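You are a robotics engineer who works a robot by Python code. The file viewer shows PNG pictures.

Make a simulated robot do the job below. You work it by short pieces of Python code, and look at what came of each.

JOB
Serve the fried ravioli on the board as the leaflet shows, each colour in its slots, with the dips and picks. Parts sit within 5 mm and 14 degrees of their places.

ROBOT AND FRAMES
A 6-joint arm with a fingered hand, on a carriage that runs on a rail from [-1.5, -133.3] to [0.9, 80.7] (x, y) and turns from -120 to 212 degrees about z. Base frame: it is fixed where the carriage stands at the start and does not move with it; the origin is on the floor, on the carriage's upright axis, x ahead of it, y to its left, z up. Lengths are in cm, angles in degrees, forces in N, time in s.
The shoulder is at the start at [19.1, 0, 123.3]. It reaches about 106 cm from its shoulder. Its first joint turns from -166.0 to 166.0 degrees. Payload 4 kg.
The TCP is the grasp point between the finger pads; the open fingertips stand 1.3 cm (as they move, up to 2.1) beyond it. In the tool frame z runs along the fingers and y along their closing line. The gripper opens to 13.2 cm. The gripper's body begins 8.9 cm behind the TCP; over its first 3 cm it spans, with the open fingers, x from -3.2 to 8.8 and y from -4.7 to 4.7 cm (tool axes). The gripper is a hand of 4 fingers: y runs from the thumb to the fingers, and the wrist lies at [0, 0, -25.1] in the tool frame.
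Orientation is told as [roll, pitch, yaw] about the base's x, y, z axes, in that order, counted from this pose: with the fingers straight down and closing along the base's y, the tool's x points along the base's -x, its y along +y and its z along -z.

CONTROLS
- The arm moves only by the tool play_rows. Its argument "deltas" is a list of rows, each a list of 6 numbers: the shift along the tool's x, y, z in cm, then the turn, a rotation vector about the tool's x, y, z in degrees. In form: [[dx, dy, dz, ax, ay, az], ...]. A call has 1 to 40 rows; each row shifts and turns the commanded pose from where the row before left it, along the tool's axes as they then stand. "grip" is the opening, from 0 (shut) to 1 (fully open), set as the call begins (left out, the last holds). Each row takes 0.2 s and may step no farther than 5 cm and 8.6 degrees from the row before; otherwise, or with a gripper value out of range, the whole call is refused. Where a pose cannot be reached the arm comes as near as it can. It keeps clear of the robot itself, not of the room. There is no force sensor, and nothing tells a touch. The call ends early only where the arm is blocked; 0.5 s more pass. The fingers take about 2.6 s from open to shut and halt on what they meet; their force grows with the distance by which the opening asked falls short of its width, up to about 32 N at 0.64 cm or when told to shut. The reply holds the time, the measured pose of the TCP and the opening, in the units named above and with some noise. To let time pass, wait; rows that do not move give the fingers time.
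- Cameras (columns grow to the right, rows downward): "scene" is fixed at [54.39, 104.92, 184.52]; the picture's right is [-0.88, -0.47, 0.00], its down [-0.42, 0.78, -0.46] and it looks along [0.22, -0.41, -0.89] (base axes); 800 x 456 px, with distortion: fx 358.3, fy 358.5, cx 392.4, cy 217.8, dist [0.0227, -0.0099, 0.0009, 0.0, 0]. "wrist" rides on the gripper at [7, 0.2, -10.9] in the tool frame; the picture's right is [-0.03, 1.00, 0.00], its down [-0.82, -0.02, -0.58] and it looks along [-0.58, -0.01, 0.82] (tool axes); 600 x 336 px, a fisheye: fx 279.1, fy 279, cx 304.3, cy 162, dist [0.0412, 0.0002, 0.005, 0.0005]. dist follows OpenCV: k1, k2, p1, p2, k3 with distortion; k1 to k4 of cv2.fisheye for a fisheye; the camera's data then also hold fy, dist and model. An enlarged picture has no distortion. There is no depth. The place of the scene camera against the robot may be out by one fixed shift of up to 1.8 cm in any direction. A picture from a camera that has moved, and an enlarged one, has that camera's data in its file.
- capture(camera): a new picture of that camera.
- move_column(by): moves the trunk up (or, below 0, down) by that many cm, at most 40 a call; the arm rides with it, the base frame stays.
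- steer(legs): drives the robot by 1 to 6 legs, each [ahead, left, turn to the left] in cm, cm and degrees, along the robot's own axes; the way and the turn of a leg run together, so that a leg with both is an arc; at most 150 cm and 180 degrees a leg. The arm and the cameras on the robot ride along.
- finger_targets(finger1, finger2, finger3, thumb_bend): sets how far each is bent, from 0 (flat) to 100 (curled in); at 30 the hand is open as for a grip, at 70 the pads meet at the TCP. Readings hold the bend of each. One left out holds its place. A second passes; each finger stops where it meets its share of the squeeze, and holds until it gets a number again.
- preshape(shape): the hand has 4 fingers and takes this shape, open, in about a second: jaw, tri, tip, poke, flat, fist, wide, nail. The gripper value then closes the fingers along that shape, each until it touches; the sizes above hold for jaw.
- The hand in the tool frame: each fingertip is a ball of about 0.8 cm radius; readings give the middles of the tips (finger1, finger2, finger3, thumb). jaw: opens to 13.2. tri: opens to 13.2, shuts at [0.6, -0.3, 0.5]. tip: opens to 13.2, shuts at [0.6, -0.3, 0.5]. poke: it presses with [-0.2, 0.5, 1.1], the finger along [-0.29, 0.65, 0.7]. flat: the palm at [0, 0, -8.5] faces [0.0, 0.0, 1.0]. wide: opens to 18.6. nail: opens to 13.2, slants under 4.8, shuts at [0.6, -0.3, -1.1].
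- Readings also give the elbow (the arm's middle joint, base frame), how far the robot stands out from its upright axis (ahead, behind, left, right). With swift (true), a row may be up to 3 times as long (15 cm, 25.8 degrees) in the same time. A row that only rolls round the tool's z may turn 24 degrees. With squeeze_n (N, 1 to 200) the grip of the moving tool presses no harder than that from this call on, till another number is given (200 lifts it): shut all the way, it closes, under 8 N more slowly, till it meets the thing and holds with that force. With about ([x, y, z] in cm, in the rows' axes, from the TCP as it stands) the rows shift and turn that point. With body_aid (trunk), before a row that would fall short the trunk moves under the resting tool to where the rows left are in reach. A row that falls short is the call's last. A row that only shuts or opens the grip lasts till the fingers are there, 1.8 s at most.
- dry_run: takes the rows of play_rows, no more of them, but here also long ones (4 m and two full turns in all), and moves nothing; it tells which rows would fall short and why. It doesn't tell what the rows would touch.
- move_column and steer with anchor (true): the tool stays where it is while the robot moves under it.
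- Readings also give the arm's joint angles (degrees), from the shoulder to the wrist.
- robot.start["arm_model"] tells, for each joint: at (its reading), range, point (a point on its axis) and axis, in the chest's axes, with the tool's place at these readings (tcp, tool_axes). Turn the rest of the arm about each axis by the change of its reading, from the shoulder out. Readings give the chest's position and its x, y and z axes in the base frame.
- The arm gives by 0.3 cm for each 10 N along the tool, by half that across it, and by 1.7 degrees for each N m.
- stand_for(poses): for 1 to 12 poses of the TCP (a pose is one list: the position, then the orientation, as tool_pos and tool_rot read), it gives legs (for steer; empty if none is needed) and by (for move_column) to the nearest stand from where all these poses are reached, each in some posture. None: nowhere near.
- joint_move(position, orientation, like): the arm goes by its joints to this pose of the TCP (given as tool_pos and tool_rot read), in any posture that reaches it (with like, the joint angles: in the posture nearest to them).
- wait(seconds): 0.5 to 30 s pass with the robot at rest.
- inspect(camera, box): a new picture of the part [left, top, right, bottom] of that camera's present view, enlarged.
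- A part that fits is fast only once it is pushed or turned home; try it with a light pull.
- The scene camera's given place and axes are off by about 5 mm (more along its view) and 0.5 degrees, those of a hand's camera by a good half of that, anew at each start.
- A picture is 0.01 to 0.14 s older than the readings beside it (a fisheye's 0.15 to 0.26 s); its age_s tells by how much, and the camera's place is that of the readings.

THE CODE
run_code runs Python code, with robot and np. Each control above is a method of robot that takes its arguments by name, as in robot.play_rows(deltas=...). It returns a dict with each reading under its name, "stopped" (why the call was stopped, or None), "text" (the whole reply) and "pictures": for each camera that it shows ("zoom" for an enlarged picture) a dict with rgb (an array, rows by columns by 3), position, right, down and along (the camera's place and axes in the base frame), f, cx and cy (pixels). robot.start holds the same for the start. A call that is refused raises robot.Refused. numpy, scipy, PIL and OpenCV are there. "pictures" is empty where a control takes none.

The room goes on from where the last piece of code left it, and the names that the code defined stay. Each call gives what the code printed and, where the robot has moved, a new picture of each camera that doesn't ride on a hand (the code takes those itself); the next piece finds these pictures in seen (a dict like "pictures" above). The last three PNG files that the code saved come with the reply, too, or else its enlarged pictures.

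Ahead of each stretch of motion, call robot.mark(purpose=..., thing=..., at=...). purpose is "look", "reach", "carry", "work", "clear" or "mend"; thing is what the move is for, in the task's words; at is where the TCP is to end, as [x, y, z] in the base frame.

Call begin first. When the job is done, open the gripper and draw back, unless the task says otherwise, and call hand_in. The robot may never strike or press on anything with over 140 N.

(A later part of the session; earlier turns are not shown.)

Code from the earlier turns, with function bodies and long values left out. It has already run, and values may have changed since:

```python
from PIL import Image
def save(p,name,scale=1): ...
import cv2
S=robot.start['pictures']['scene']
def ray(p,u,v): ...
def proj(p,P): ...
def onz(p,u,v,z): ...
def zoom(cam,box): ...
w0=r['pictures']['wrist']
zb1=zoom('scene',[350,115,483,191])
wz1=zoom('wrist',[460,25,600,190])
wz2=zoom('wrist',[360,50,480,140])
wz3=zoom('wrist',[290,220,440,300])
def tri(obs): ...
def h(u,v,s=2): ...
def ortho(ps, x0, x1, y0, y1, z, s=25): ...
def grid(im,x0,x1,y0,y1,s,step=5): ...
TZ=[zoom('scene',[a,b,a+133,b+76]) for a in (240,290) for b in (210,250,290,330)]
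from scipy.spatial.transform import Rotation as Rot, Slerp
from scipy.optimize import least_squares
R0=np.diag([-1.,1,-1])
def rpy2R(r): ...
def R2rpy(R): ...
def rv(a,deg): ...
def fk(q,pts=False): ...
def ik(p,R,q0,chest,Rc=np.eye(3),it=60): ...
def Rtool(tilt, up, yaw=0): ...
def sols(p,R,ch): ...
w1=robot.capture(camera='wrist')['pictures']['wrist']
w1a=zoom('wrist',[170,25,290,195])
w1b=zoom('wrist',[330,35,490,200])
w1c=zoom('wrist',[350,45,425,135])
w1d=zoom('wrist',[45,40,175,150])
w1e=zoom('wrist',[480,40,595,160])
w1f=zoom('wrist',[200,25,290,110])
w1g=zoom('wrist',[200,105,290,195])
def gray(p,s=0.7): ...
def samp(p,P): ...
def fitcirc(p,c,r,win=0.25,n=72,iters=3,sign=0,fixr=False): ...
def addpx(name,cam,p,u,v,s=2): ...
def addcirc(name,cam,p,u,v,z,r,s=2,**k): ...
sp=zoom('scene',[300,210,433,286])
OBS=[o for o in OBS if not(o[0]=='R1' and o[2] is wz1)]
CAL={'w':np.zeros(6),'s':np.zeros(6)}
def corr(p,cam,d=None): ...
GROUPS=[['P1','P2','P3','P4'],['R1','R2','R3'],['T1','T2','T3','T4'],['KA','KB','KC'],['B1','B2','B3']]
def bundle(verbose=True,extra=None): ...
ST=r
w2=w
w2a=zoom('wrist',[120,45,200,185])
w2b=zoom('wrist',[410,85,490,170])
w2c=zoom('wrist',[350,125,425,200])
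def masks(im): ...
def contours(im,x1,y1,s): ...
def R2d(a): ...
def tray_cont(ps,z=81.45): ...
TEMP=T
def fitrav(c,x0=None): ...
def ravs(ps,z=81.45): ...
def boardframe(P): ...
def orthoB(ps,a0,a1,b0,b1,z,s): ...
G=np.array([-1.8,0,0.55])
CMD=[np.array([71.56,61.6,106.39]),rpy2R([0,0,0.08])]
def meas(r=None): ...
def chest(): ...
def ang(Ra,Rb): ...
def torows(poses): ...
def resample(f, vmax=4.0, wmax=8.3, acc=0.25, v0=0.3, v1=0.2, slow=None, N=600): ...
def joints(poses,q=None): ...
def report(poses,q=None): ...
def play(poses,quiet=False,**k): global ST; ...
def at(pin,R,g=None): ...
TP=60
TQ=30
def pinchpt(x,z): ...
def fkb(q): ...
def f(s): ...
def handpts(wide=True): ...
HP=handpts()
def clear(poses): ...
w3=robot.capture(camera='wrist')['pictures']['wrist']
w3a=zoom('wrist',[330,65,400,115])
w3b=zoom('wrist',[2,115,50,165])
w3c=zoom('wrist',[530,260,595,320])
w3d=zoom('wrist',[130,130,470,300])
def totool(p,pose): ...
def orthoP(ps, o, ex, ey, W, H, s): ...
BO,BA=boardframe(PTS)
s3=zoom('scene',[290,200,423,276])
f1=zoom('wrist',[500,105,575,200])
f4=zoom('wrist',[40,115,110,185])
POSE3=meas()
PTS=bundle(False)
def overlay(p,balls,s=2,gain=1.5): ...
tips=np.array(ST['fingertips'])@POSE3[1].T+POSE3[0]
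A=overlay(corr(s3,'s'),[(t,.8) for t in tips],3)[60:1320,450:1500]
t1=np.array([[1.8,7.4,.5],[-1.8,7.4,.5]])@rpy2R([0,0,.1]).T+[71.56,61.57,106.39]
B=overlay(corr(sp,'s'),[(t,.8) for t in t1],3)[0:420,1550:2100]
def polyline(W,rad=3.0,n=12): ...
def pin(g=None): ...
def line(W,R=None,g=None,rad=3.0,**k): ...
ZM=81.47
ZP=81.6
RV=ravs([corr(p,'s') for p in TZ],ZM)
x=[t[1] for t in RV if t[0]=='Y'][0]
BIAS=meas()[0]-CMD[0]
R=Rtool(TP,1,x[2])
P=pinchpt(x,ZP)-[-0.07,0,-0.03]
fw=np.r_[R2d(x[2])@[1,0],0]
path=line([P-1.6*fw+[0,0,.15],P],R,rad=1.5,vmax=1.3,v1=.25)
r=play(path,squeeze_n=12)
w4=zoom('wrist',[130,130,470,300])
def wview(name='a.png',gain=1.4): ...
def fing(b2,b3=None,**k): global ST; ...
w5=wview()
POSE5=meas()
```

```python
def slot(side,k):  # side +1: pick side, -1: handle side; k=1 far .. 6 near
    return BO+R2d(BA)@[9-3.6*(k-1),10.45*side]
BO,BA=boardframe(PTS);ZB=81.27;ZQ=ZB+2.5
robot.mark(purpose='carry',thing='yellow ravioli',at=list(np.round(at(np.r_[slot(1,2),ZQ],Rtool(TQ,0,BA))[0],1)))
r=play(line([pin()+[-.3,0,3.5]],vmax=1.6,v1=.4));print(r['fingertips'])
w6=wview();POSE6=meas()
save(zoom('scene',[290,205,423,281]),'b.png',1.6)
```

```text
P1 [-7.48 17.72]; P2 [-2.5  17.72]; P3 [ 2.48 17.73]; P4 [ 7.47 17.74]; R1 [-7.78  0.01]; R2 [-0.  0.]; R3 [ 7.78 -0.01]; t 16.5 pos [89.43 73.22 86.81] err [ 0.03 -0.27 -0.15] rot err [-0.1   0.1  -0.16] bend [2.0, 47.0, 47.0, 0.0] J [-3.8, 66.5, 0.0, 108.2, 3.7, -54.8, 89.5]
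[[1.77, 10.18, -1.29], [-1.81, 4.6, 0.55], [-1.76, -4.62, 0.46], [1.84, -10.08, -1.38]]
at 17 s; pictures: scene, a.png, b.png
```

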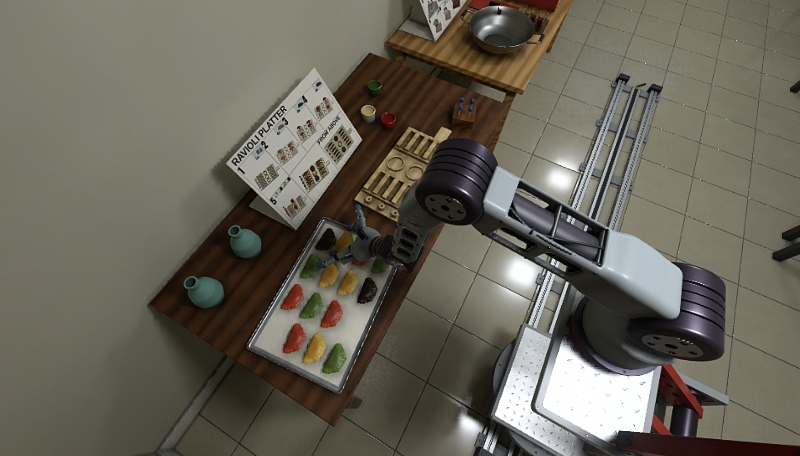

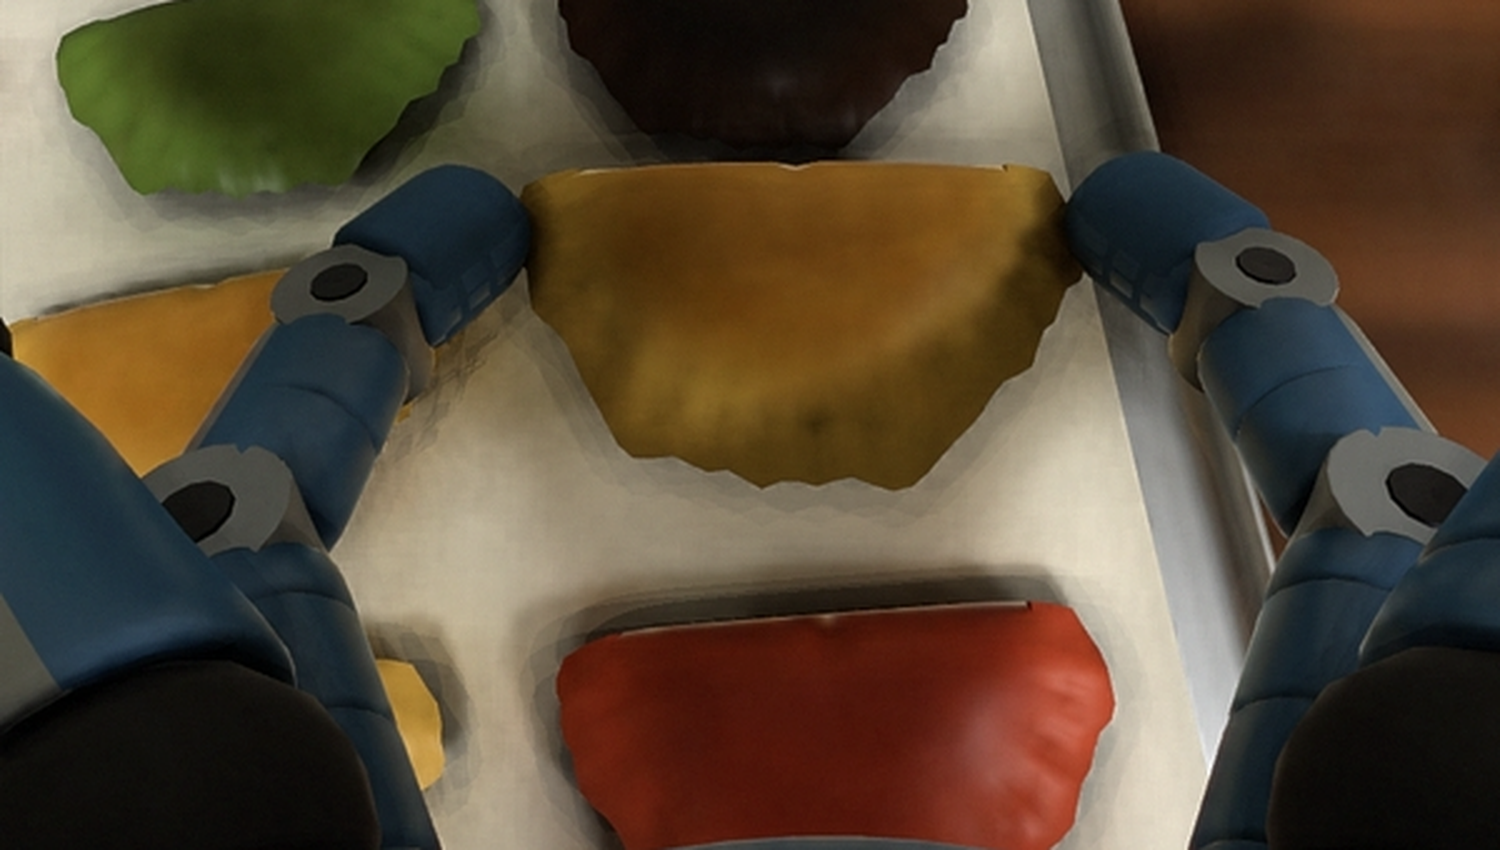

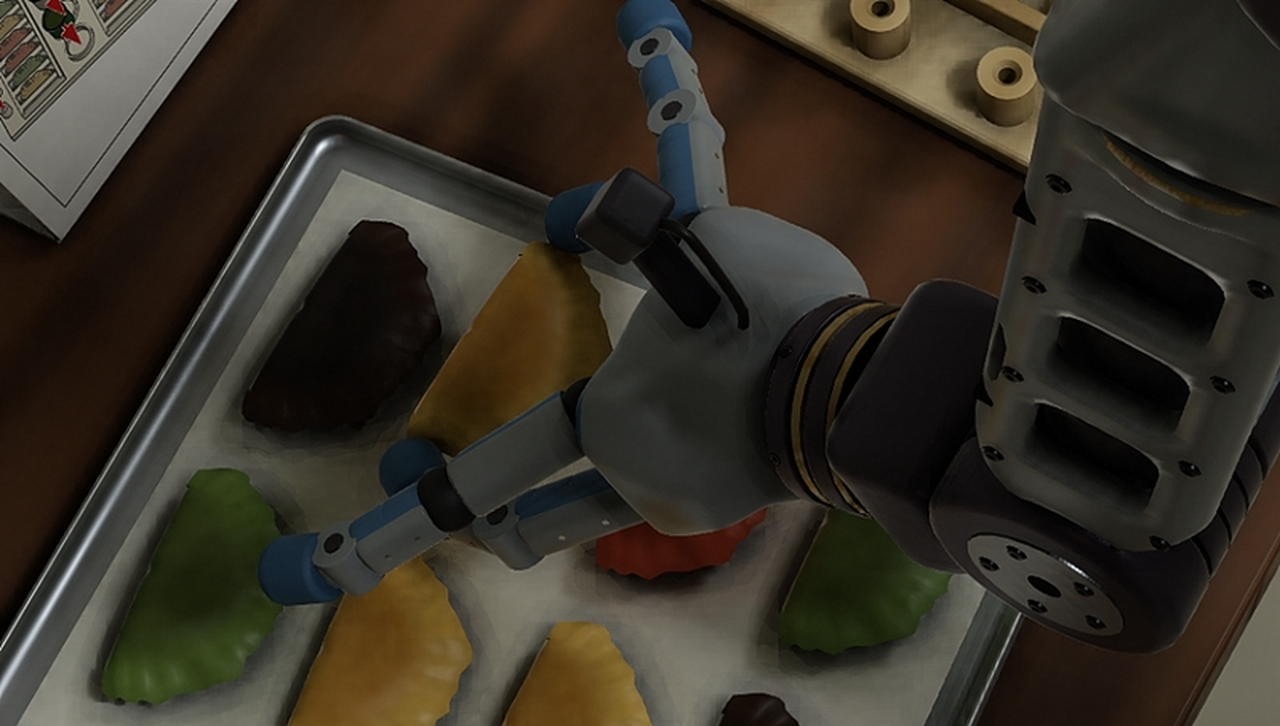

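```python
d=robot.dry_run(deltas=[[0,0,0,0,0,0]]);print(d['text'],[k for k in d])
F=np.array(ST['fingertips']);print('meas',F@meas()[1].T+meas()[0]);print('cmd',F@CMD[1].T+CMD[0])
```

```text
every row is in reach
fingertips at the last pose, as now bent (base frame): [[89.4, 63.2, 89.1], [89.1, 68.8, 85.1], [89.0, 78.0, 85.1], [89.1, 83.5, 89.2]] ['stopped', 'text', 'every row is in reach', 'fingertips at the last pose, as now bent (base frame)', 'pictures']
meas [[89.28 63.04 89.01]
 [89.03 68.61 84.98]
 [88.91 77.83 85.05]
 [89.08 83.3  89.08]]
cmd [[89.27 63.31 89.14]
 [89.01 68.89 85.12]
 [88.87 78.1  85.21]
 [89.02 83.57 89.25]]
at 17 s; pictures: scene
```

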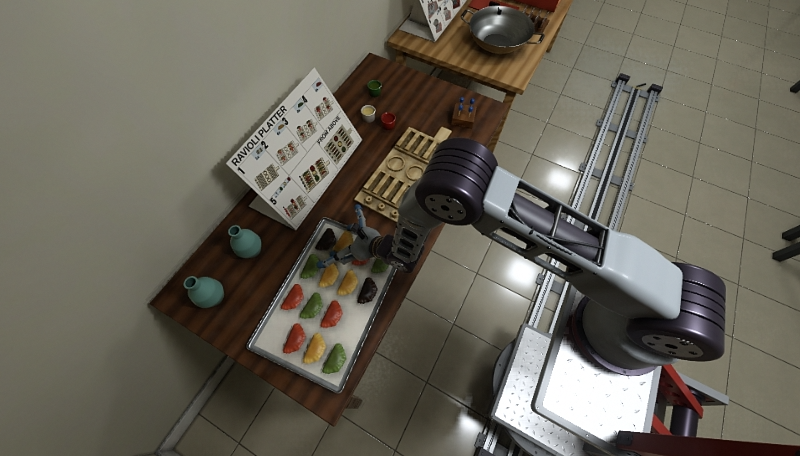

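```python
def rav_from(w,col,x0,z=None):
    z=ZM if z is None else z;s=50
    X0,X1,Y0,Y1=x0[0]-6,x0[0]+1.5,x0[1]-5.2,x0[1]+5.2
    im=ortho([w],X0,X1,Y0,Y1,z,s);hsv=cv2.cvtColor(im,cv2.COLOR_RGB2HSV).astype(int);H,Sa,V=hsv[...,0],hsv[...,1],hsv[...,2]
    m={'Y':(Sa>135)&(H>=12)&(H<30)&(V>22),'G':(Sa>105)&(H>=29)&(H<65)&(V>12),'R':(Sa>135)&((H<12)|(H>172))&(V>20)}[col]
    m=cv2.morphologyEx(m.astype(np.uint8),cv2.MORPH_OPEN,np.ones((5,5),np.uint8))
    c=max(cv2.findContours(m,cv2.RETR_EXTERNAL,cv2.CHAIN_APPROX_NONE)[0],key=cv2.contourArea);a=cv2.contourArea(c)/s/s;c=c[:,0].astype(float)
    c=np.stack([X1-(c[:,1]+.5)/s,Y1-(c[:,0]+.5)/s],-1);x,e=fitrav(c,x0)
    T=TEMP@R2d(x[2]).T+x[:2];im=np.clip(im*1.5,0,255).astype(np.uint8)
    for q in T[::4]: cv2.circle(im,(int((Y1-q[1])*s),int((X1-q[0])*s)),1,(0,255,255),-1)
    return x,e,a,im
def asif(w,pose_now,pose_then):
    q=totool(w,pose_now);t,R=pose_then;q['position']=R@q['position']+t
    for k in('right','down','along'):q[k]=R@q[k]
    return q
o=[rav_from(corr(w4,'w'),'Y',x),rav_from(corr(w5,'w'),'Y',x),rav_from(asif(corr(w6,'w'),POSE6,POSE5),'Y',x)]
for t in o:print(t[:3])
Image.fromarray(np.hstack([t[3] for t in o])).save('a.png')
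def smooth(s,a=0,b=1): t=np.clip((s-a)/(b-a),0,1);return t*t*(3-2*t)
def trap(s,a=0,b=1,e=.15):
    t=np.clip((s-a)/(b-a),0,1);v=1/(1-e)
    return v*t*t/(2*e) if t<e else 1-v*(1-t)**2/(2*e) if t>1-e else v*(t-e/2)
def Rfull(tilt,roll,yaw): return rv([0,0,1],yaw)@rv([0,1,0],-tilt)@R0@rv([0,0,1],roll)
def unfull(R):
    z=R[:,2];tilt=np.degrees(np.arccos(-z[2]));yaw=np.degrees(np.arctan2(z[1],z[0]))
    M=Rfull(tilt,0,yaw).T@R;roll=np.degrees(np.arctan2(M[1,0],M[0,0]));return np.array([tilt,roll if roll>-90 else roll+360,yaw])
def arch(goal,top,up0=0,up1=0,**k):
    # from the present pose to goal; pinch rises to top; up0/up1: straight lead-out and lead-in
    A=pin();B=goal[0]+goal[1]@G;a=unfull(CMD[1]);b=unfull(goal[1])
    s0=.04*up0/2;s1=1-.04*up1/2
    def f(s):
        u=trap(s,s0,s1,.3);P=A+(B-A)*u;m=A[2]+(B[2]-A[2])*smooth(s,.2,.8)
        P[2]=m+(top-(A[2]+B[2])/2)*np.sin(np.pi*s)**1.0
        o=a+(b-a)*trap(s,s0,s1,.12);return at(P,Rfull(*o))
    return resample(f,N=300,**k)
def margin(poses):
    o=[]
    for p,R in poses:
        W=HP[:,:3]@R.T+p;lo=W[:,2]-HP[:,3];r=HP[:,3]
        B=(W[:,:2]-BO)@R2d(BA)
        hgt=np.where(W[:,0]+r>63,80,0.)
        hgt=np.where((W[:,1]+r>64)&(W[:,0]+r>67),82.5,hgt)
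        onb=(abs(B[:,0])<12.5+r)&(B[:,1]>-17-r)&(B[:,1]<20+r)
        hgt=np.where(onb,83.5,hgt);hgt=np.where(onb&(abs(abs(B[:,1])-10.45)<2.6+r)&(abs(B[:,0])<10+r),85.9,hgt)
        hgt=np.where((W[:,0]+r>104.5)&(W[:,1]>30)&(W[:,1]<78),80+(W[:,0]+r-104.5)*2.7,hgt)
        o.append((lo-hgt).min())
    return np.array(o)
def placepose(x5,pose5,side,k,zq=None):
    # ravioli frame at the pick: origin = middle of the straight edge, columns (-v,u,w)
    Rr=rv([0,0,1],x5[2]);pr=np.r_[x5[:2],ZM]
    Rs=rv([0,0,1],BA)@np.array([[0,0,-1],[0,-1,0],[-1,0,0.]]).T
    R=Rs@Rr.T@pose5[1];p=Rs@Rr.T@(pose5[0]-pr)+np.r_[slot(side,k),0]
    p[2]+=(ZQ if zq is None else zq)-(p+R@G)[2];return p,R
x5=o[1][0];goal=placepose(x5,POSE5,1,2);print(goal[0],unfull(goal[1]),goal[0]+goal[1]@G,slot(1,2))
hov=(goal[0]+[0,0,2.2],goal[1])
path=arch(hov,95.5,0,2);Q=report(path);print(margin(path));print(Q[::3].round())
print(robot.dry_run(deltas=torows(path))['text'])
```

```text
(array([90.22, 73.31,  0.26]), np.float64(0.024400213269997677), 29.0306)
(array([90.11, 73.22, -0.31]), np.float64(0.03568970531186516), 28.6666)
(array([89.89, 73.29, -0.35]), np.float64(0.03415616866948119), 28.290399999999998)
[85.26 48.45 83.34] [30.11 -1.47 -3.89] [87.09 48.38 83.77] [87.17 48.48]
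25 rows; jmin [ -4.  49.  97. -55. -53. -56.] jmax [ 21.  64. 113.   4. -11.  87.] max step [2. 2. 2. 6. 3. 8.] err 0.0
[2.96 3.8  4.34 4.84 5.32 5.79 6.26 6.13 6.01 5.93 5.88 5.86 8.37 4.9  4.95 4.99 2.63 2.64 2.61 4.15 4.79 4.58 4.03 2.27 0.99]
[[ -4.  64.   0. 110.   4. -53.  87.   0.]
 [ -3.  58.   0. 112.   3. -46.  66.   0.]
 [  0.  54.   0. 113.   1. -39.  42.   0.]
 [  4.  50.   0. 113.  -4. -32.  19.   0.]
 [  9.  49.   0. 112. -11. -25.  -2.   0.]
 [ 14.  50.   0. 109. -21. -20. -20.   0.]
 [ 18.  52.   0. 106. -35. -15. -35.   0.]
 [ 21.  55.   0. 101. -51. -11. -45.   0.]
 [ 21.  61.   0.  97. -51. -11. -56.   0.]]
every row is in reach
fingertips at the last pose, as now bent (base frame): [[83.6, 58.7, 85.6], [87.3, 52.9, 85.9], [86.9, 43.7, 86.0], [82.6, 38.4, 85.9]]
at 17 s; pictures: scene, a.png
```

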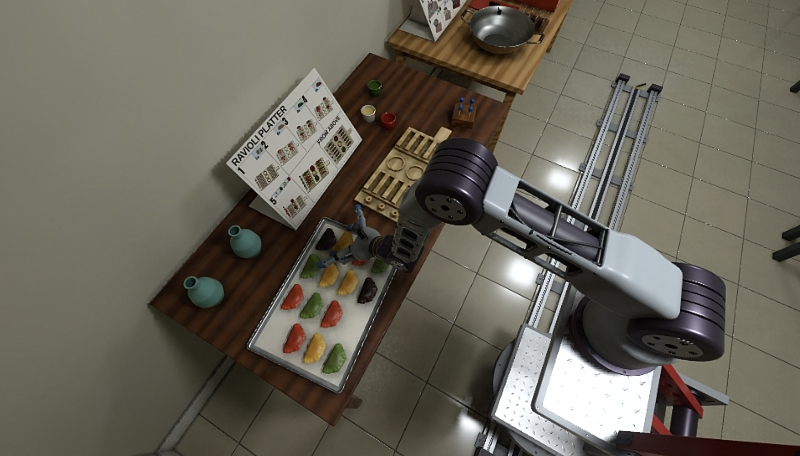

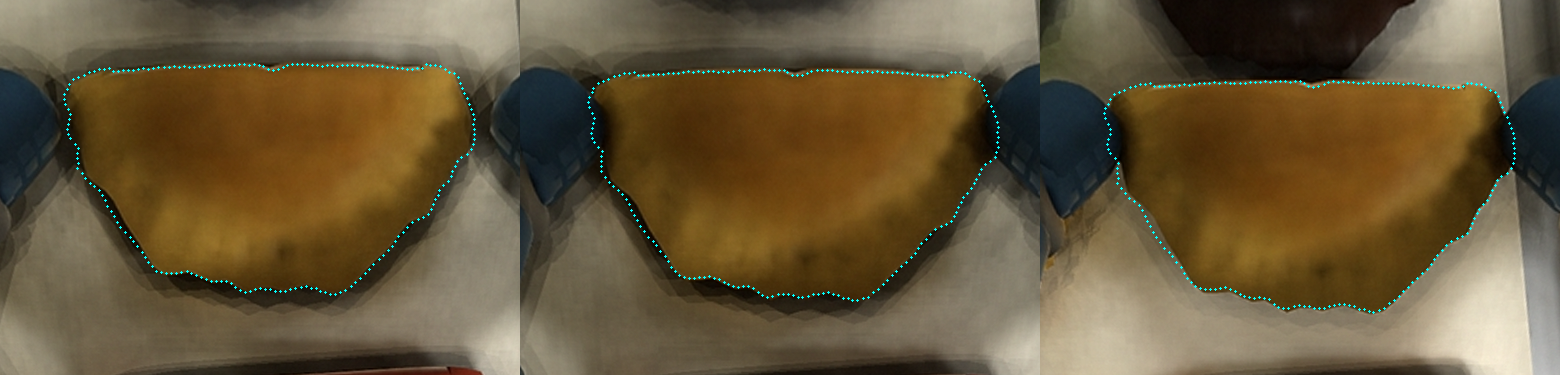

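```python
def camR(p):
    R=np.stack([p['right'],p['down'],p['along']],1);U,_,Vt=np.linalg.svd(R);return U@Vt
p0,Rr0=meas(robot.start);MR=Rr0.T@camR(w0);MT=Rr0.T@(w0['position']-p0);print(MT,MR)
def toolof(w):
    R=camR(w)@MR.T;return w['position']-R@MT,R
wn=robot.capture(camera='wrist')['pictures']['wrist'];wn2=robot.capture(camera='wrist')['pictures']['wrist']
for n,w,P in (('w1',w1,(np.array([71.56,61.57,106.39]),rpy2R([0,0,.1]))),('w3',w3,POSE3),('w3d',w3d,POSE3),('f1',f1,POSE3),('w4',w4,(np.array([89.64,73.33,83.37]),POSE5[1])),('w5',w5,POSE5),('w6',w6,POSE6),('now',wn,POSE6),('now',wn2,POSE6)):
    t,R=toolof(w);print(n,t,t-P[0],np.degrees(Rot.from_matrix(R@P[1].T).as_rotvec()),w['age_s'])
print(CMD[0])
```

```text
[  6.98   0.08 -10.65] [[-0.03 -0.82 -0.58]
 [ 1.   -0.02 -0.02]
 [-0.   -0.58  0.82]]
w1 [ 71.57  61.52 106.32] [ 0.01 -0.05 -0.07] [-0.    0.03  0.03] 0.206
w3 [87.91 73.57 88.37] [-0.21 -0.1   0.03] [-0.03  0.15  0.11] 0.22
w3d [87.91 73.57 88.37] [-0.21 -0.1   0.03] [-0.03  0.15  0.11] 0.22
f1 [87.91 73.57 88.37] [-0.21 -0.1   0.03] [-0.03  0.15  0.11] 0.22
w4 [89.55 73.17 83.37] [-0.09 -0.16 -0.  ] [ 0.02 -0.18  0.12] 0.229
w5 [89.52 73.18 83.37] [-0.1  -0.16 -0.  ] [ 0.02 -0.16  0.12] 0.225
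w6 [89.08 73.13 86.83] [-0.35 -0.09  0.02] [-0.09  0.03  0.08] 0.22
now [89.08 73.13 86.83] [-0.35 -0.09  0.02] [-0.09  0.03  0.08] 0.22
now [89.08 73.13 86.83] [-0.35 -0.09  0.02] [-0.09  0.03  0.08] 0.22
[89.4  73.49 86.96]
at 17 s; pictures: none, as the robot has not moved
```

```python
def wbox(P,half=22,w=None):
    w=w or robot.capture(camera='wrist')['pictures']['wrist'];u,v=proj(corr(w,'w'),P)[0]
    if not(8<u<592 and 8<v<328): return None
    return [int(max(0,u-half)),int(max(0,v-half)),int(min(600,u+half)),int(min(336,v+half))]
ims=[];W6={}
for n in ('T2','T4','P2','P3'):
    b=wbox(PTS[n],w=wn)
    if b is None: print(n,'out');continue
    z=zoom('wrist',b);W6[n]=z;uv=proj(corr(z,'w'),PTS[n])[0];print(n,uv,z['f'],np.linalg.norm(PTS[n]-z['position']))
    im=z['rgb'].copy();cv2.drawMarker(im,tuple(np.round(uv).astype(int)),(255,0,0),0,14,1);ims.append(im)
Image.fromarray(np.hstack(ims)).save('a.png')
s4=zoom('scene',[290,210,423,286]);s6=zoom('scene',[290,205,423,281])
DT={n:toolof(w3)[1].T@(PTS[n]-toolof(w3)[0]) for n in('D1','D2','D4')}
for nm,sz,w,P,px,sc in(('4',s4,w4,POSE5,[(811,63),(839,141),(429,670)],2),('6',s6,w6,POSE6,[(649,46),(672,110),(333,543)],1.6)):
    t,R=toolof(w)
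    for n,q in zip(DT,px):
        a=proj(corr(sz,'s'),t+R@DT[n])[0];b=proj(corr(sz,'s'),P[0]+P[1]@POSE3[1].T@(PTS[n]-POSE3[0]))[0];o_=np.array(h(*q,sc))
        print(nm,n,'by camera pose',(o_-a)/sz['f']*105,'by reading',(o_-b)/sz['f']*105)
```

```text
T2 [300.63 308.84] 2238.2 23.612616147221182
T4 out
P2 [348.3   74.32] 392.7 22.743584054851183
P3 [271.93 288.02] 1416.6 22.638127824097978
4 D1 by camera pose [-0.01  0.05] by reading [-0.06 -0.03]
4 D2 by camera pose [0.01 0.03] by reading [-0.03 -0.04]
4 D4 by camera pose [-0.02  0.18] by reading [-0.07  0.08]
6 D1 by camera pose [-0.11 -0.07] by reading [0.02 0.02]
6 D2 by camera pose [-0.08 -0.05] by reading [0.05 0.04]
6 D4 by camera pose [-0.13  0.03] by reading [-0.    0.14]
at 17 s; pictures: a.png
```

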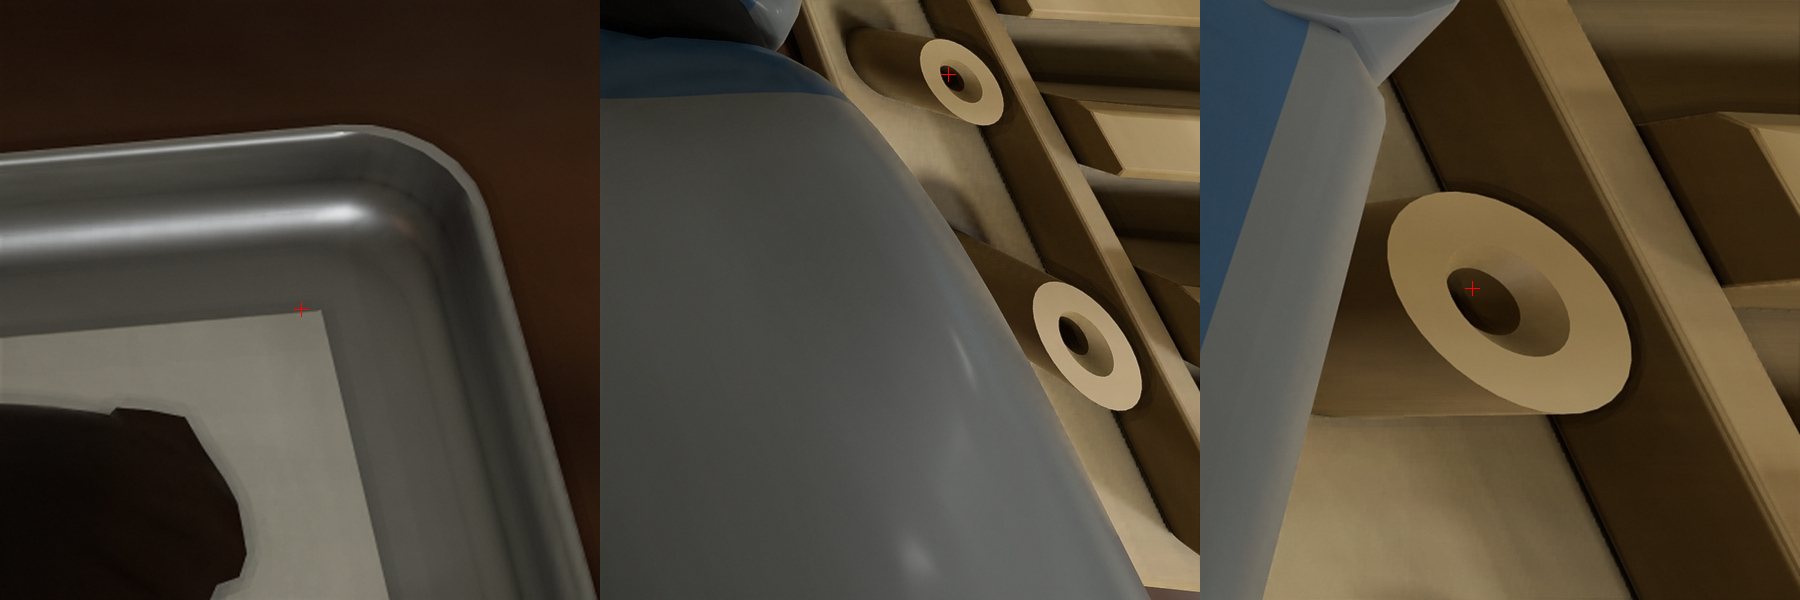

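```python
CM={}
CM[0]=(np.array([70.83,-8.3,106.38]),rpy2R([0,0,0]))
CM[1]=(np.array([71.56,61.6,106.39]),rpy2R([0,0,0.08]))
CM[3]=at(pinchpt(np.array([90.16,73.66,0.49]),81.55)+[-1.5,0,5],Rtool(60,1,0.49))
CM[4]=(CMD[0]-[-.3,0,3.5],CMD[1].copy());CM[6]=(CMD[0].copy(),CMD[1].copy())
for k,L in ((0,[w0,wz1,wz2,wz3]),(1,[w1,w1a,w1b,w1c,w1d,w1e,w1f,w1g,w2,w2a,w2b,w2c]),(3,[w3,w3a,w3b,w3c,w3d,f1,f4,s3]),(4,[w4,w5,s4]),(6,[w6,wn,s6]+list(W6.values()))):
    for p in L:p['k']=k
LOOSE={0}
def key():
    for k,(p,R) in CM.items():
        if np.allclose(p,CMD[0]) and np.allclose(R,CMD[1]) and k==max(CM): return k
    k=max(CM)+1;CM[k]=(CMD[0].copy(),CMD[1].copy());return k
def zoom(cam,box):
    p=robot.inspect(camera=cam,box=box)['pictures']['zoom'];p['k']=key();return p
def cap(cam='wrist'):
    p=robot.capture(camera=cam)['pictures'][cam];p['k']=key();return p
MT0=np.array([7,.2,-10.9]);DEV={}
def rmat(d): return Rot.from_rotvec(np.radians(d)).as_matrix()
def tpose(k,dev=None):
    p,R=CM[k];d=DEV.get(k,np.zeros(6)) if dev is None else dev;return p+d[:3],rmat(d[3:])@R
def corr(p,cam,d=None,dev=None):
    d=CAL[cam] if d is None else d
    if cam=='w': t,Rt=tpose(p['k'],dev);o=t+Rt@MT0;R=Rt@MR
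    else: o=np.array(p['position']);R=camR(p)
    q=dict(p);q['position']=o+R@d[:3];R=R@rmat(d[3:]);q['right'],q['down'],q['along']=R.T
    return q
addpx('T2','w',W6['T2'],322,310,s=1);addcirc('P3','w',W6['P3'],309,303,83.47,1.0,s=1,win=.3,fixr=True)
addcirc('P2','w',W6['P2'],362,82,83.47,1.0,s=1,win=.3,fixr=True);addcirc('P1','w',W6['P2'],487,345,83.47,1.0,s=1,win=.3,fixr=True)
for sz,px,sc in((s4,[(811,63),(839,141),(429,670)],2),(s6,[(649,46),(672,110),(333,543)],1.6)):
    for n,q in zip(('D1','D2','D4'),px): addpx(n,'s',sz,*q,s=sc)
OBS=[o for o in OBS if o[0] not in('A1','A2','B3')];GROUPS[4]=['B1','B2']
def bundle(verbose=True,sp=.04,sr=.08):
    names=sorted({o[0] for o in OBS});ks=sorted({o[2]['k'] for o in OBS if o[1]=='w' or o[0][0]=='D'})
    X0=[]
    for n in names:
        if n[0]=='D': X0.append(DT[n])
        else: X0.append(PTS[n] if n in PTS else tri([(corr(p,c),*uv) for m,c,p,uv in OBS if m==n])[0])
    I=np.array([names.index(o[0]) for o in OBS]);isw=np.array([o[1]=='w' for o in OBS]);isD=np.array([o[0][0]=='D' for o in OBS])
    K=np.array([ks.index(o[2]['k']) if (o[1]=='w' or o[0][0]=='D') else 0 for o in OBS])
    dc=np.array([np.linalg.solve(np.stack([p['right'],p['down'],p['along']],1),ray(p,*uv)[0]) for m,c,p,uv in OBS]);dc/=np.linalg.norm(dc,axis=1,keepdims=True)
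    Tp=np.array([CM[k][0] for k in ks]);TR=np.array([CM[k][1] for k in ks]);nP=len(ks);SR=camR(S);So=np.array(S['position'])
    sg=np.array([[.15]*3+[.15]*3 if k in LOOSE else [sp]*3+[sr]*3 for k in ks])
    def f(x,det=False):
        E=x[12:12+6*nP].reshape(-1,6);X=x[12+6*nP:].reshape(-1,3)
        t=(Tp+E[:,:3])[K];R=(rmat(E[:,3:])@TR)[K]
        ow=t+R@(MT0+MR@x[:3]);vw=np.einsum('nij,nj->ni',R@(MR@rmat(x[3:6])),dc)
        o=np.where(isw[:,None],ow,So+SR@x[6:9]);v=np.where(isw[:,None],vw,dc@(SR@rmat(x[9:12])).T)
        P=np.where(isD[:,None],t+np.einsum('nij,nj->ni',R,X[I]),X[I]);r=np.cross(v,P-o)
        if det: return np.linalg.norm(r,axis=1)
        r=[(r/.025).ravel(),x[:3]/.25,x[3:6]/.3,x[6:9]/1.,x[9:12]/.5,(E/sg).ravel()]
        for g in GROUPS:
            z=np.array([X[names.index(n),2] for n in g if n in names]);r.append((z-z.mean())/.015)
        r.append([(X[names.index('D1'),0]-2.67)/.06,(X[names.index('D4'),0]-2.67)/.06])
        return np.concatenate(r)
    s=least_squares(f,np.r_[CAL['w'],CAL['s'],np.ravel([DEV.get(k,np.zeros(6)) for k in ks]),np.ravel(X0)],loss='soft_l1',f_scale=2)
    CAL['w']=s.x[:6];CAL['s']=s.x[6:12];X=s.x[12+6*nP:].reshape(-1,3)
    for k,e in zip(ks,s.x[12:12+6*nP].reshape(-1,6)):DEV[k]=e
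    sd=np.sqrt(np.diag(np.linalg.inv(s.jac.T@s.jac)));res=f(s.x,True)
    for n,xx in zip(names,X):
        if n[0]=='D':DT[n]=xx
    print(CAL,'sd',sd[:12],'max res',res.max().round(3))
    if verbose:
        for k in ks:print('dev',k,DEV[k])
        for i,n in enumerate(names): print(n,X[i],sd[12+6*nP:].reshape(-1,3)[i],res[I==i])
    return dict(zip(names,X))
PTS=bundle()
```

```text
P3 w [84.51 55.44 83.47] moved [ 0.04 -0.  ] r 1.000 e 0.006
P2 w [79.5  55.69 83.47] moved [0.05 0.01] r 1.000 e 0.009
P1 w [74.47 55.93 83.47] moved [0.04 0.01] r 1.000 e 0.009
{'w': array([-0.21,  0.06,  0.07, -0.01, -0.11, -0.14]), 's': array([ 0.41,  0.48,  0.24,  0.43, -0.3 , -0.28])} sd [0.05 0.05 0.1  0.07 0.07 0.11 0.22 0.23 0.23 0.12 0.11 0.09] max res 0.056
dev 0 [-0.04 -0.03  0.05 -0.03 -0.01  0.05]
dev 1 [ 0.01 -0.   -0.01 -0.04 -0.03  0.07]
dev 3 [-0.04  0.07  0.02 -0.05 -0.09 -0.08]
dev 4 [ 0.02 -0.    0.02 -0.01  0.01  0.01]
dev 6 [ 0.01 -0.07 -0.03  0.17  0.04 -0.01]
B1 [74.07  1.51 83.89] [0.11 0.12 0.14] [0.01 0.01]
B2 [72.1   9.22 83.89] [0.1  0.11 0.14] [0.   0.01]
D1 [ 2.64  9.16 -3.2 ] [0.05 0.06 0.11] [0.01 0.05 0.   0.05]
D2 [ 2.67  7.   -5.77] [0.07 0.07 0.12] [0.01 0.06 0.02 0.03]
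D4 [ 2.71 -9.31 -3.69] [0.05 0.05 0.11] [0.01 0.02 0.02 0.01]
GC [113.62  10.04  84.16] [0.13 0.11 0.14] [0. 0.]
KA [75.78  3.92 88.79] [0.11 0.11 0.14] [0.01 0.01]
KB [74.76  7.81 88.79] [0.1  0.11 0.14] [0. 0.]
KC [79.37  5.13 88.79] [0.11 0.11 0.14] [0.01 0.01]
N1 [77.53 72.55 81.75] [0.07 0.04 0.13] [0.01 0.01]
P1 [74.71 56.44 83.59] [0.06 0.04 0.11] [0.01 0.   0.01]
P2 [79.71 56.21 83.59] [0.07 0.04 0.11] [0.01 0.   0.03 0.02]
P3 [84.69 55.96 83.59] [0.07 0.04 0.11] [0.   0.01 0.   0.  ]
P4 [89.69 55.73 83.59] [0.07 0.04 0.11] [0.01 0.01 0.  ]
R1 [73.56 38.73 82.35] [0.07 0.06 0.11] [0.01 0.01 0.03 0.02]
R2 [81.36 38.36 82.35] [0.07 0.06 0.11] [0.02 0.   0.02]
R3 [89.13 37.97 82.34] [0.08 0.06 0.11] [0.01 0.01]
T1 [72.64 66.48 80.62] [0.07 0.04 0.12] [0.02 0.02]
T2 [98.51 68.76 80.62] [0.1  0.04 0.12] [0.   0.01 0.03 0.03]
T3 [ 68.99 107.26  80.63] [0.11 0.11 0.12] [0.02 0.01]
T4 [ 94.87 109.55  80.62] [0.12 0.12 0.12] [0.02 0.02 0.  ]
at 17 s; pictures: none, as the robot has not moved
```

```python
def upd():
    global BO,BA,ZB,ZQ,ZM,ZP
    BO,BA=boardframe(PTS);ZB=PTS['P2'][2]-2.2;ZQ=ZB+2.5;ZM=PTS['T2'][2]+.98;ZP=ZM+.1;print(BO,BA,ZB,ZM)
upd()
x5,e,a,im=rav_from(corr(w5,'w'),'Y',x);print(x5,e,a)
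goal=placepose(x5,tpose(4),1,2);print(goal[0],unfull(goal[1]),goal[0]+goal[1]@G,slot(1,2))
hov=(goal[0]+[0,0,2.2],goal[1])
path=arch(hov,95,0,2);Q=report(path);print(margin(path).min())
r=play(path)
w7=cap();save(w7,'a.png',2.5);w7z=wview('b.png')
s7=zoom('scene',[335,150,468,226]);save(s7,'c.png',2)
```

```text
P1 [-7.5  17.75]; P2 [-2.5  17.76]; P3 [ 2.49 17.75]; P4 [ 7.49 17.76]; R1 [-7.8  0. ]; R2 [0.01 0.01]; R3 [ 7.79 -0.01]; [81.35 38.35] -2.7614312926577353 81.38919634478762 81.60158318283948
[90.17 73.45 -0.35] 0.03862172694829049 28.882600000000004
[85.37 48.59 83.47] [30.02 -1.9  -4.39] [87.2  48.51 83.89] [87.25 48.53]
25 rows; jmin [ -4.  50.  97. -54. -53. -57.] jmax [ 21.  64. 113.   4. -10.  87.] max step [2. 2. 2. 6. 3. 8.] err 0.0
1.0782580752278932
t 22.0 pos [85.34 48.33 85.69] err [-0.03 -0.26  0.02] rot err [ 0.17 -0.1  -0.3 ] bend [2.0, 47.0, 47.0, 0.0] J [21.2, 60.5, 0.0, 97.2, -51.0, -10.6, -55.6]
at 22 s; pictures: scene, a.png, b.png, c.png
```

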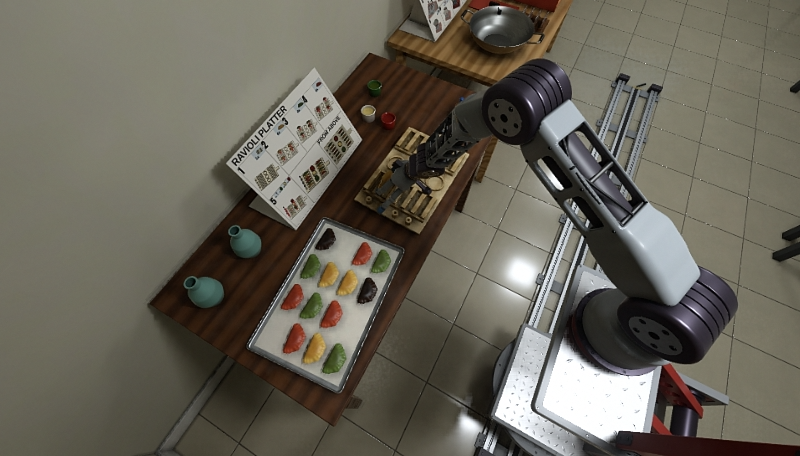

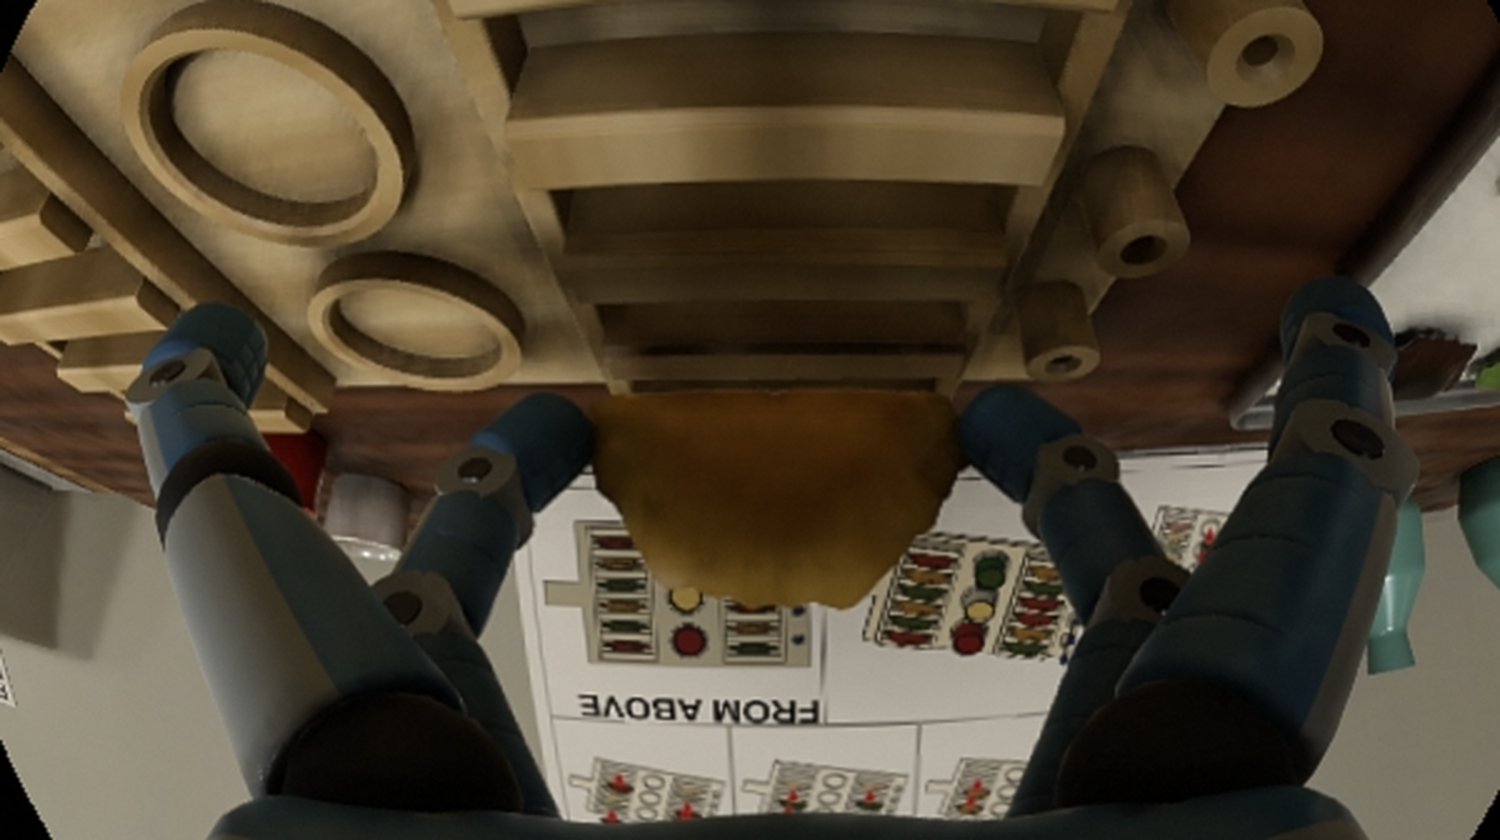

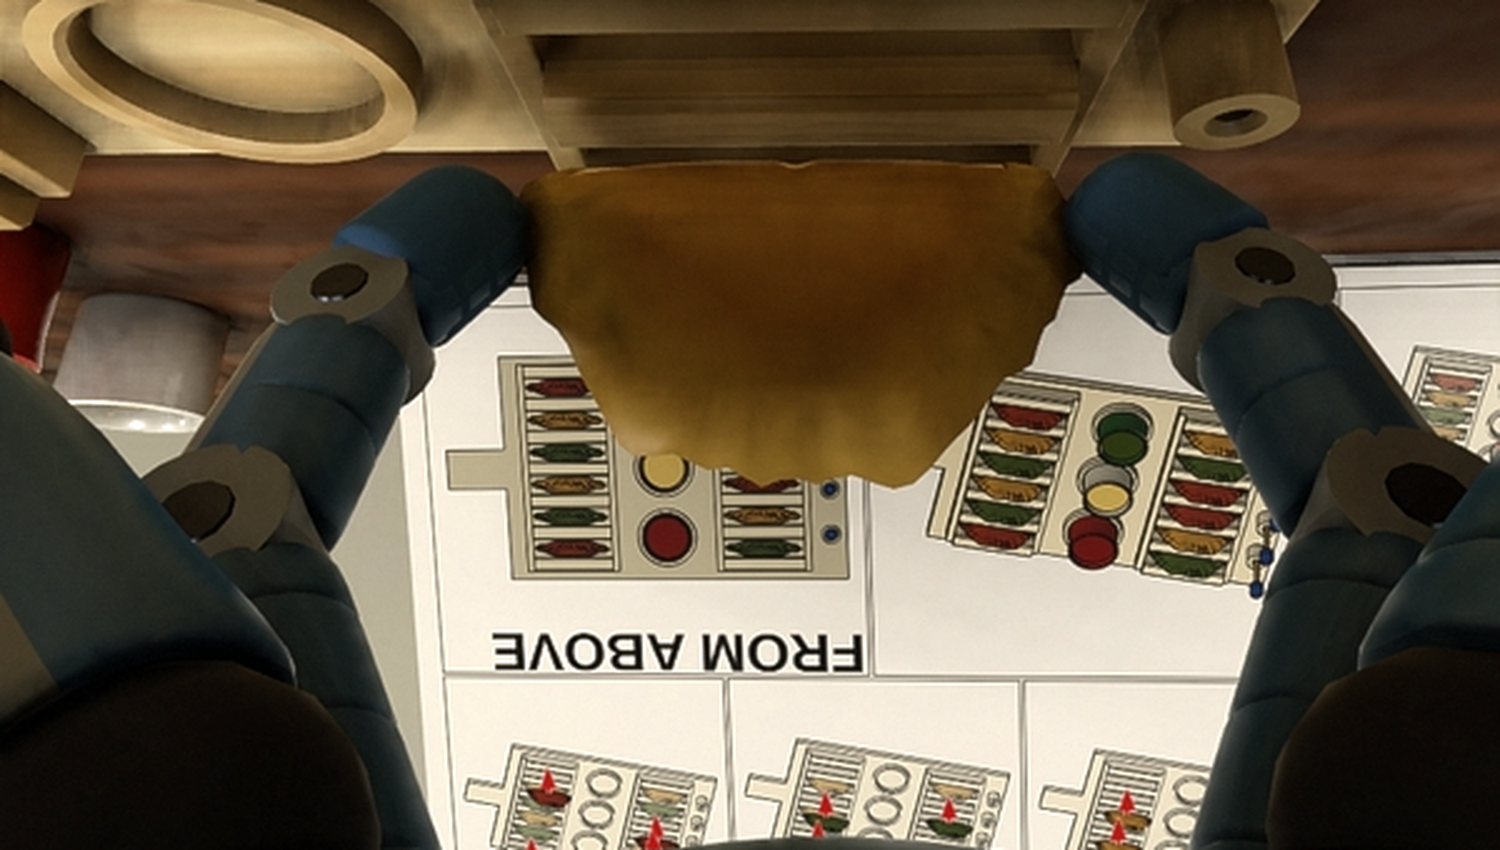

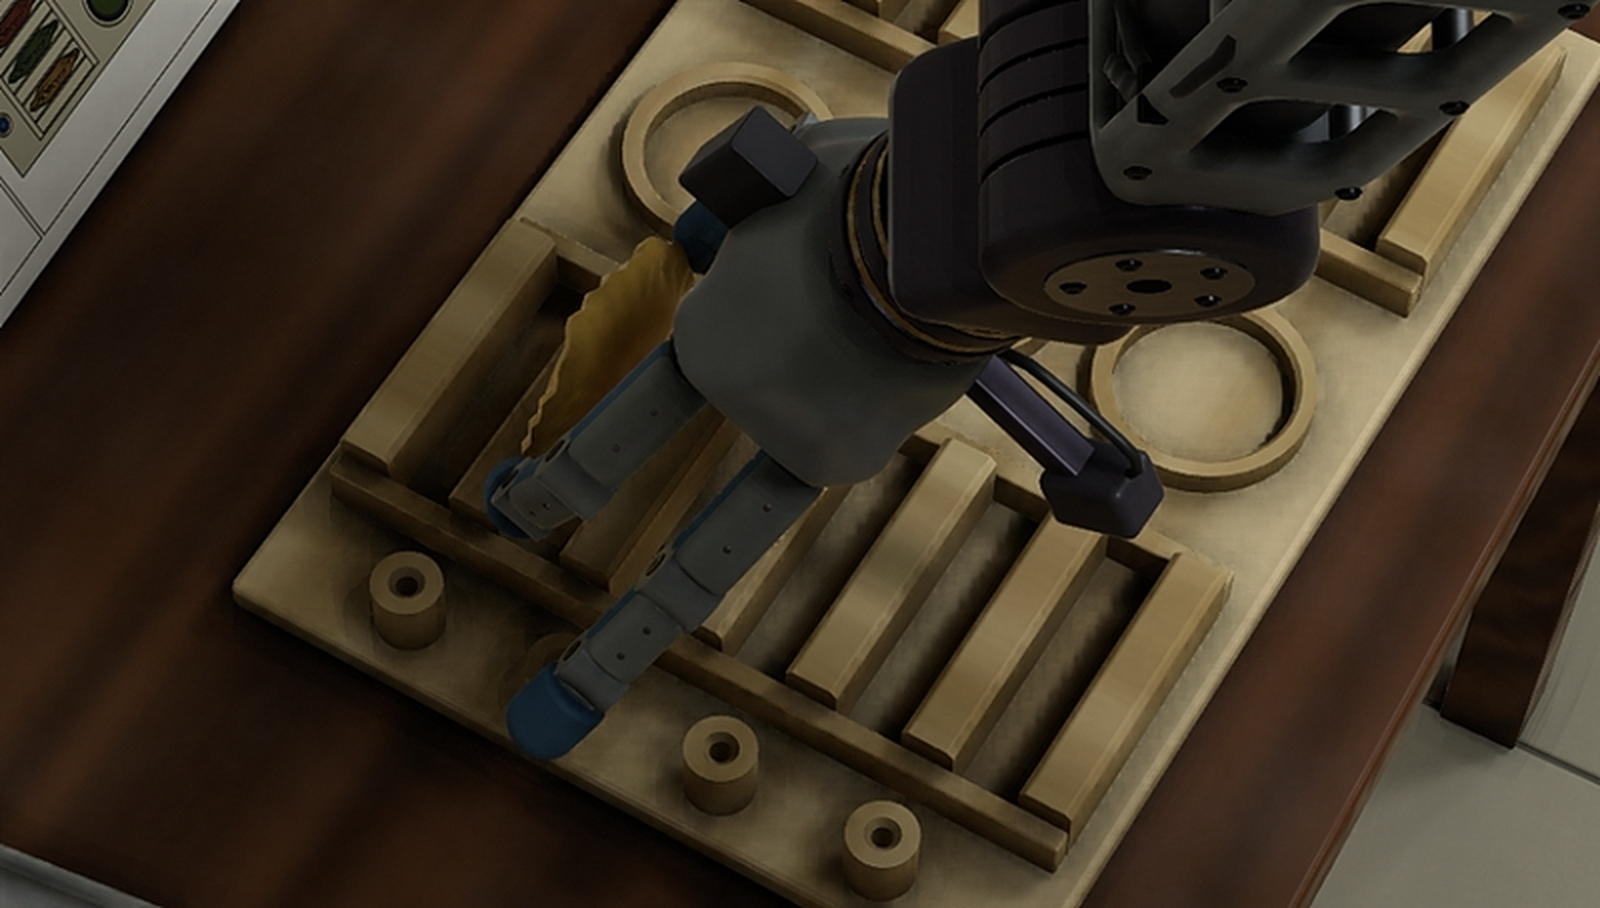

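```python
RAD={'P':1.0,'R':2.62}
def boardobs(names=('P1','P2','P3','P4','R1','R2','R3'),show=None,add=True):
    w=cap();c=corr(w,'w');ims=[];out=[]
    for n in names:
        r=RAD[n[0]];a=np.linspace(0,2*np.pi,24);ring=PTS[n]+(r+.5)*np.stack([np.cos(a),np.sin(a),0*a],-1)
        if ((ring-c['position'])@c['along']).min()<2: continue
        uv=proj(c,ring);lo=uv.min(0)-3;hi=uv.max(0)+3;m=proj(c,PTS[n])[0]
        if not(15<m[0]<585 and 8<m[1]<300): continue
        z=zoom('wrist',[int(max(0,lo[0])),int(max(0,lo[1])),int(min(600,hi[0])),int(min(336,hi[1]))]);zc=corr(z,'w')
        c2,r2,e=fitcirc(zc,PTS[n],r,win=.22,fixr=True)
        u=proj(zc,c2+r*np.stack([np.cos(a),np.sin(a),0*a],-1));im=np.clip(z['rgb']*1.3,0,255).astype(np.uint8)
        for q in u: cv2.circle(im,(int(q[0]),int(q[1])),3,(255,0,0),-1)
        ims.append(cv2.resize(im,(360,360)));print(n,'off',(c2-PTS[n])[:2],'e %.3f'%e);out.append((n,'w',z,proj(zc,c2)[0],e))
    if show and ims: Image.fromarray(np.hstack(ims)).save(show)
    return out
ob=boardobs(show='a.png')
```

```text
P2 off [-0.14  0.04] e 0.008
P3 off [-0.23  0.08] e 0.010
P4 off [-0.3   0.09] e 0.013
R2 off [-0.12  0.24] e 0.009
R3 off [ 0.03 -0.02] e 0.012
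at 22 s; pictures: a.png
```

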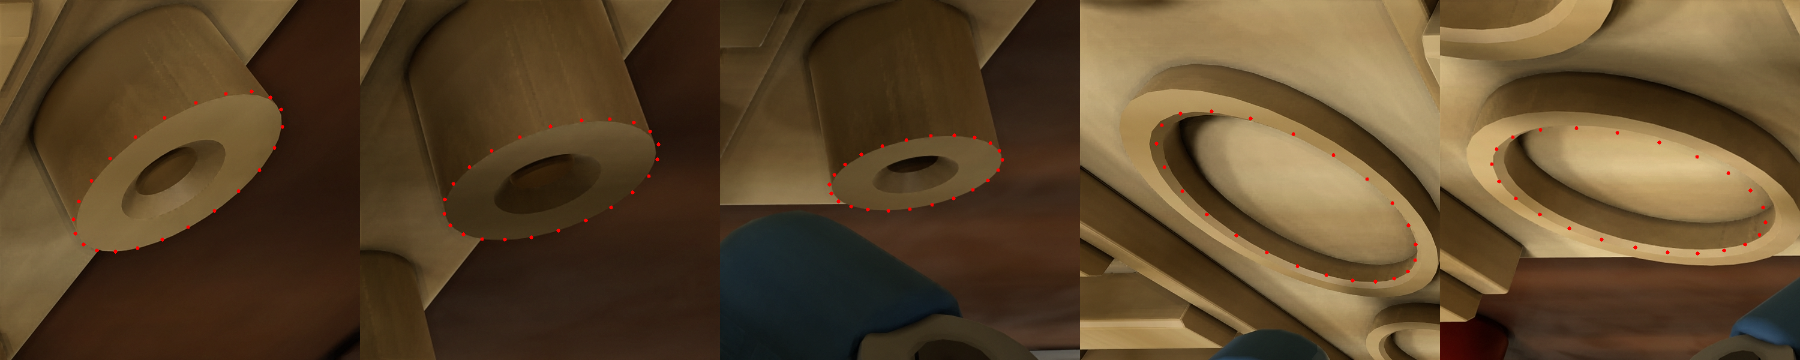

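```python
for n in('R1','R2','R3'): print(fitcirc(corr(zb1,'s'),PTS[n],3.15,win=.2)[1],end=' ')
OBS+=[o[:4] for o in ob if o[0][0]=='P'];PTS=bundle(False)
RAD['R']=3.14
ob=boardobs(show='a.png')
```

```text
3.196534503488154 3.1990482890401815 3.19555521984432 {'w': array([-0.25,  0.06,  0.18, -0.  , -0.11, -0.11]), 's': array([ 0.34,  0.45,  0.31,  0.39, -0.29, -0.28])} sd [0.05 0.05 0.09 0.07 0.07 0.1  0.22 0.24 0.23 0.12 0.11 0.09] max res 0.056
P2 off [0.02 0.  ] e 0.004
P3 off [-0.01  0.01] e 0.006
P4 off [-0.03  0.02] e 0.006
R2 off [ 0.15 -0.03] e 0.005
R3 off [ 0.22 -0.06] e 0.004
at 22 s; pictures: a.png
```

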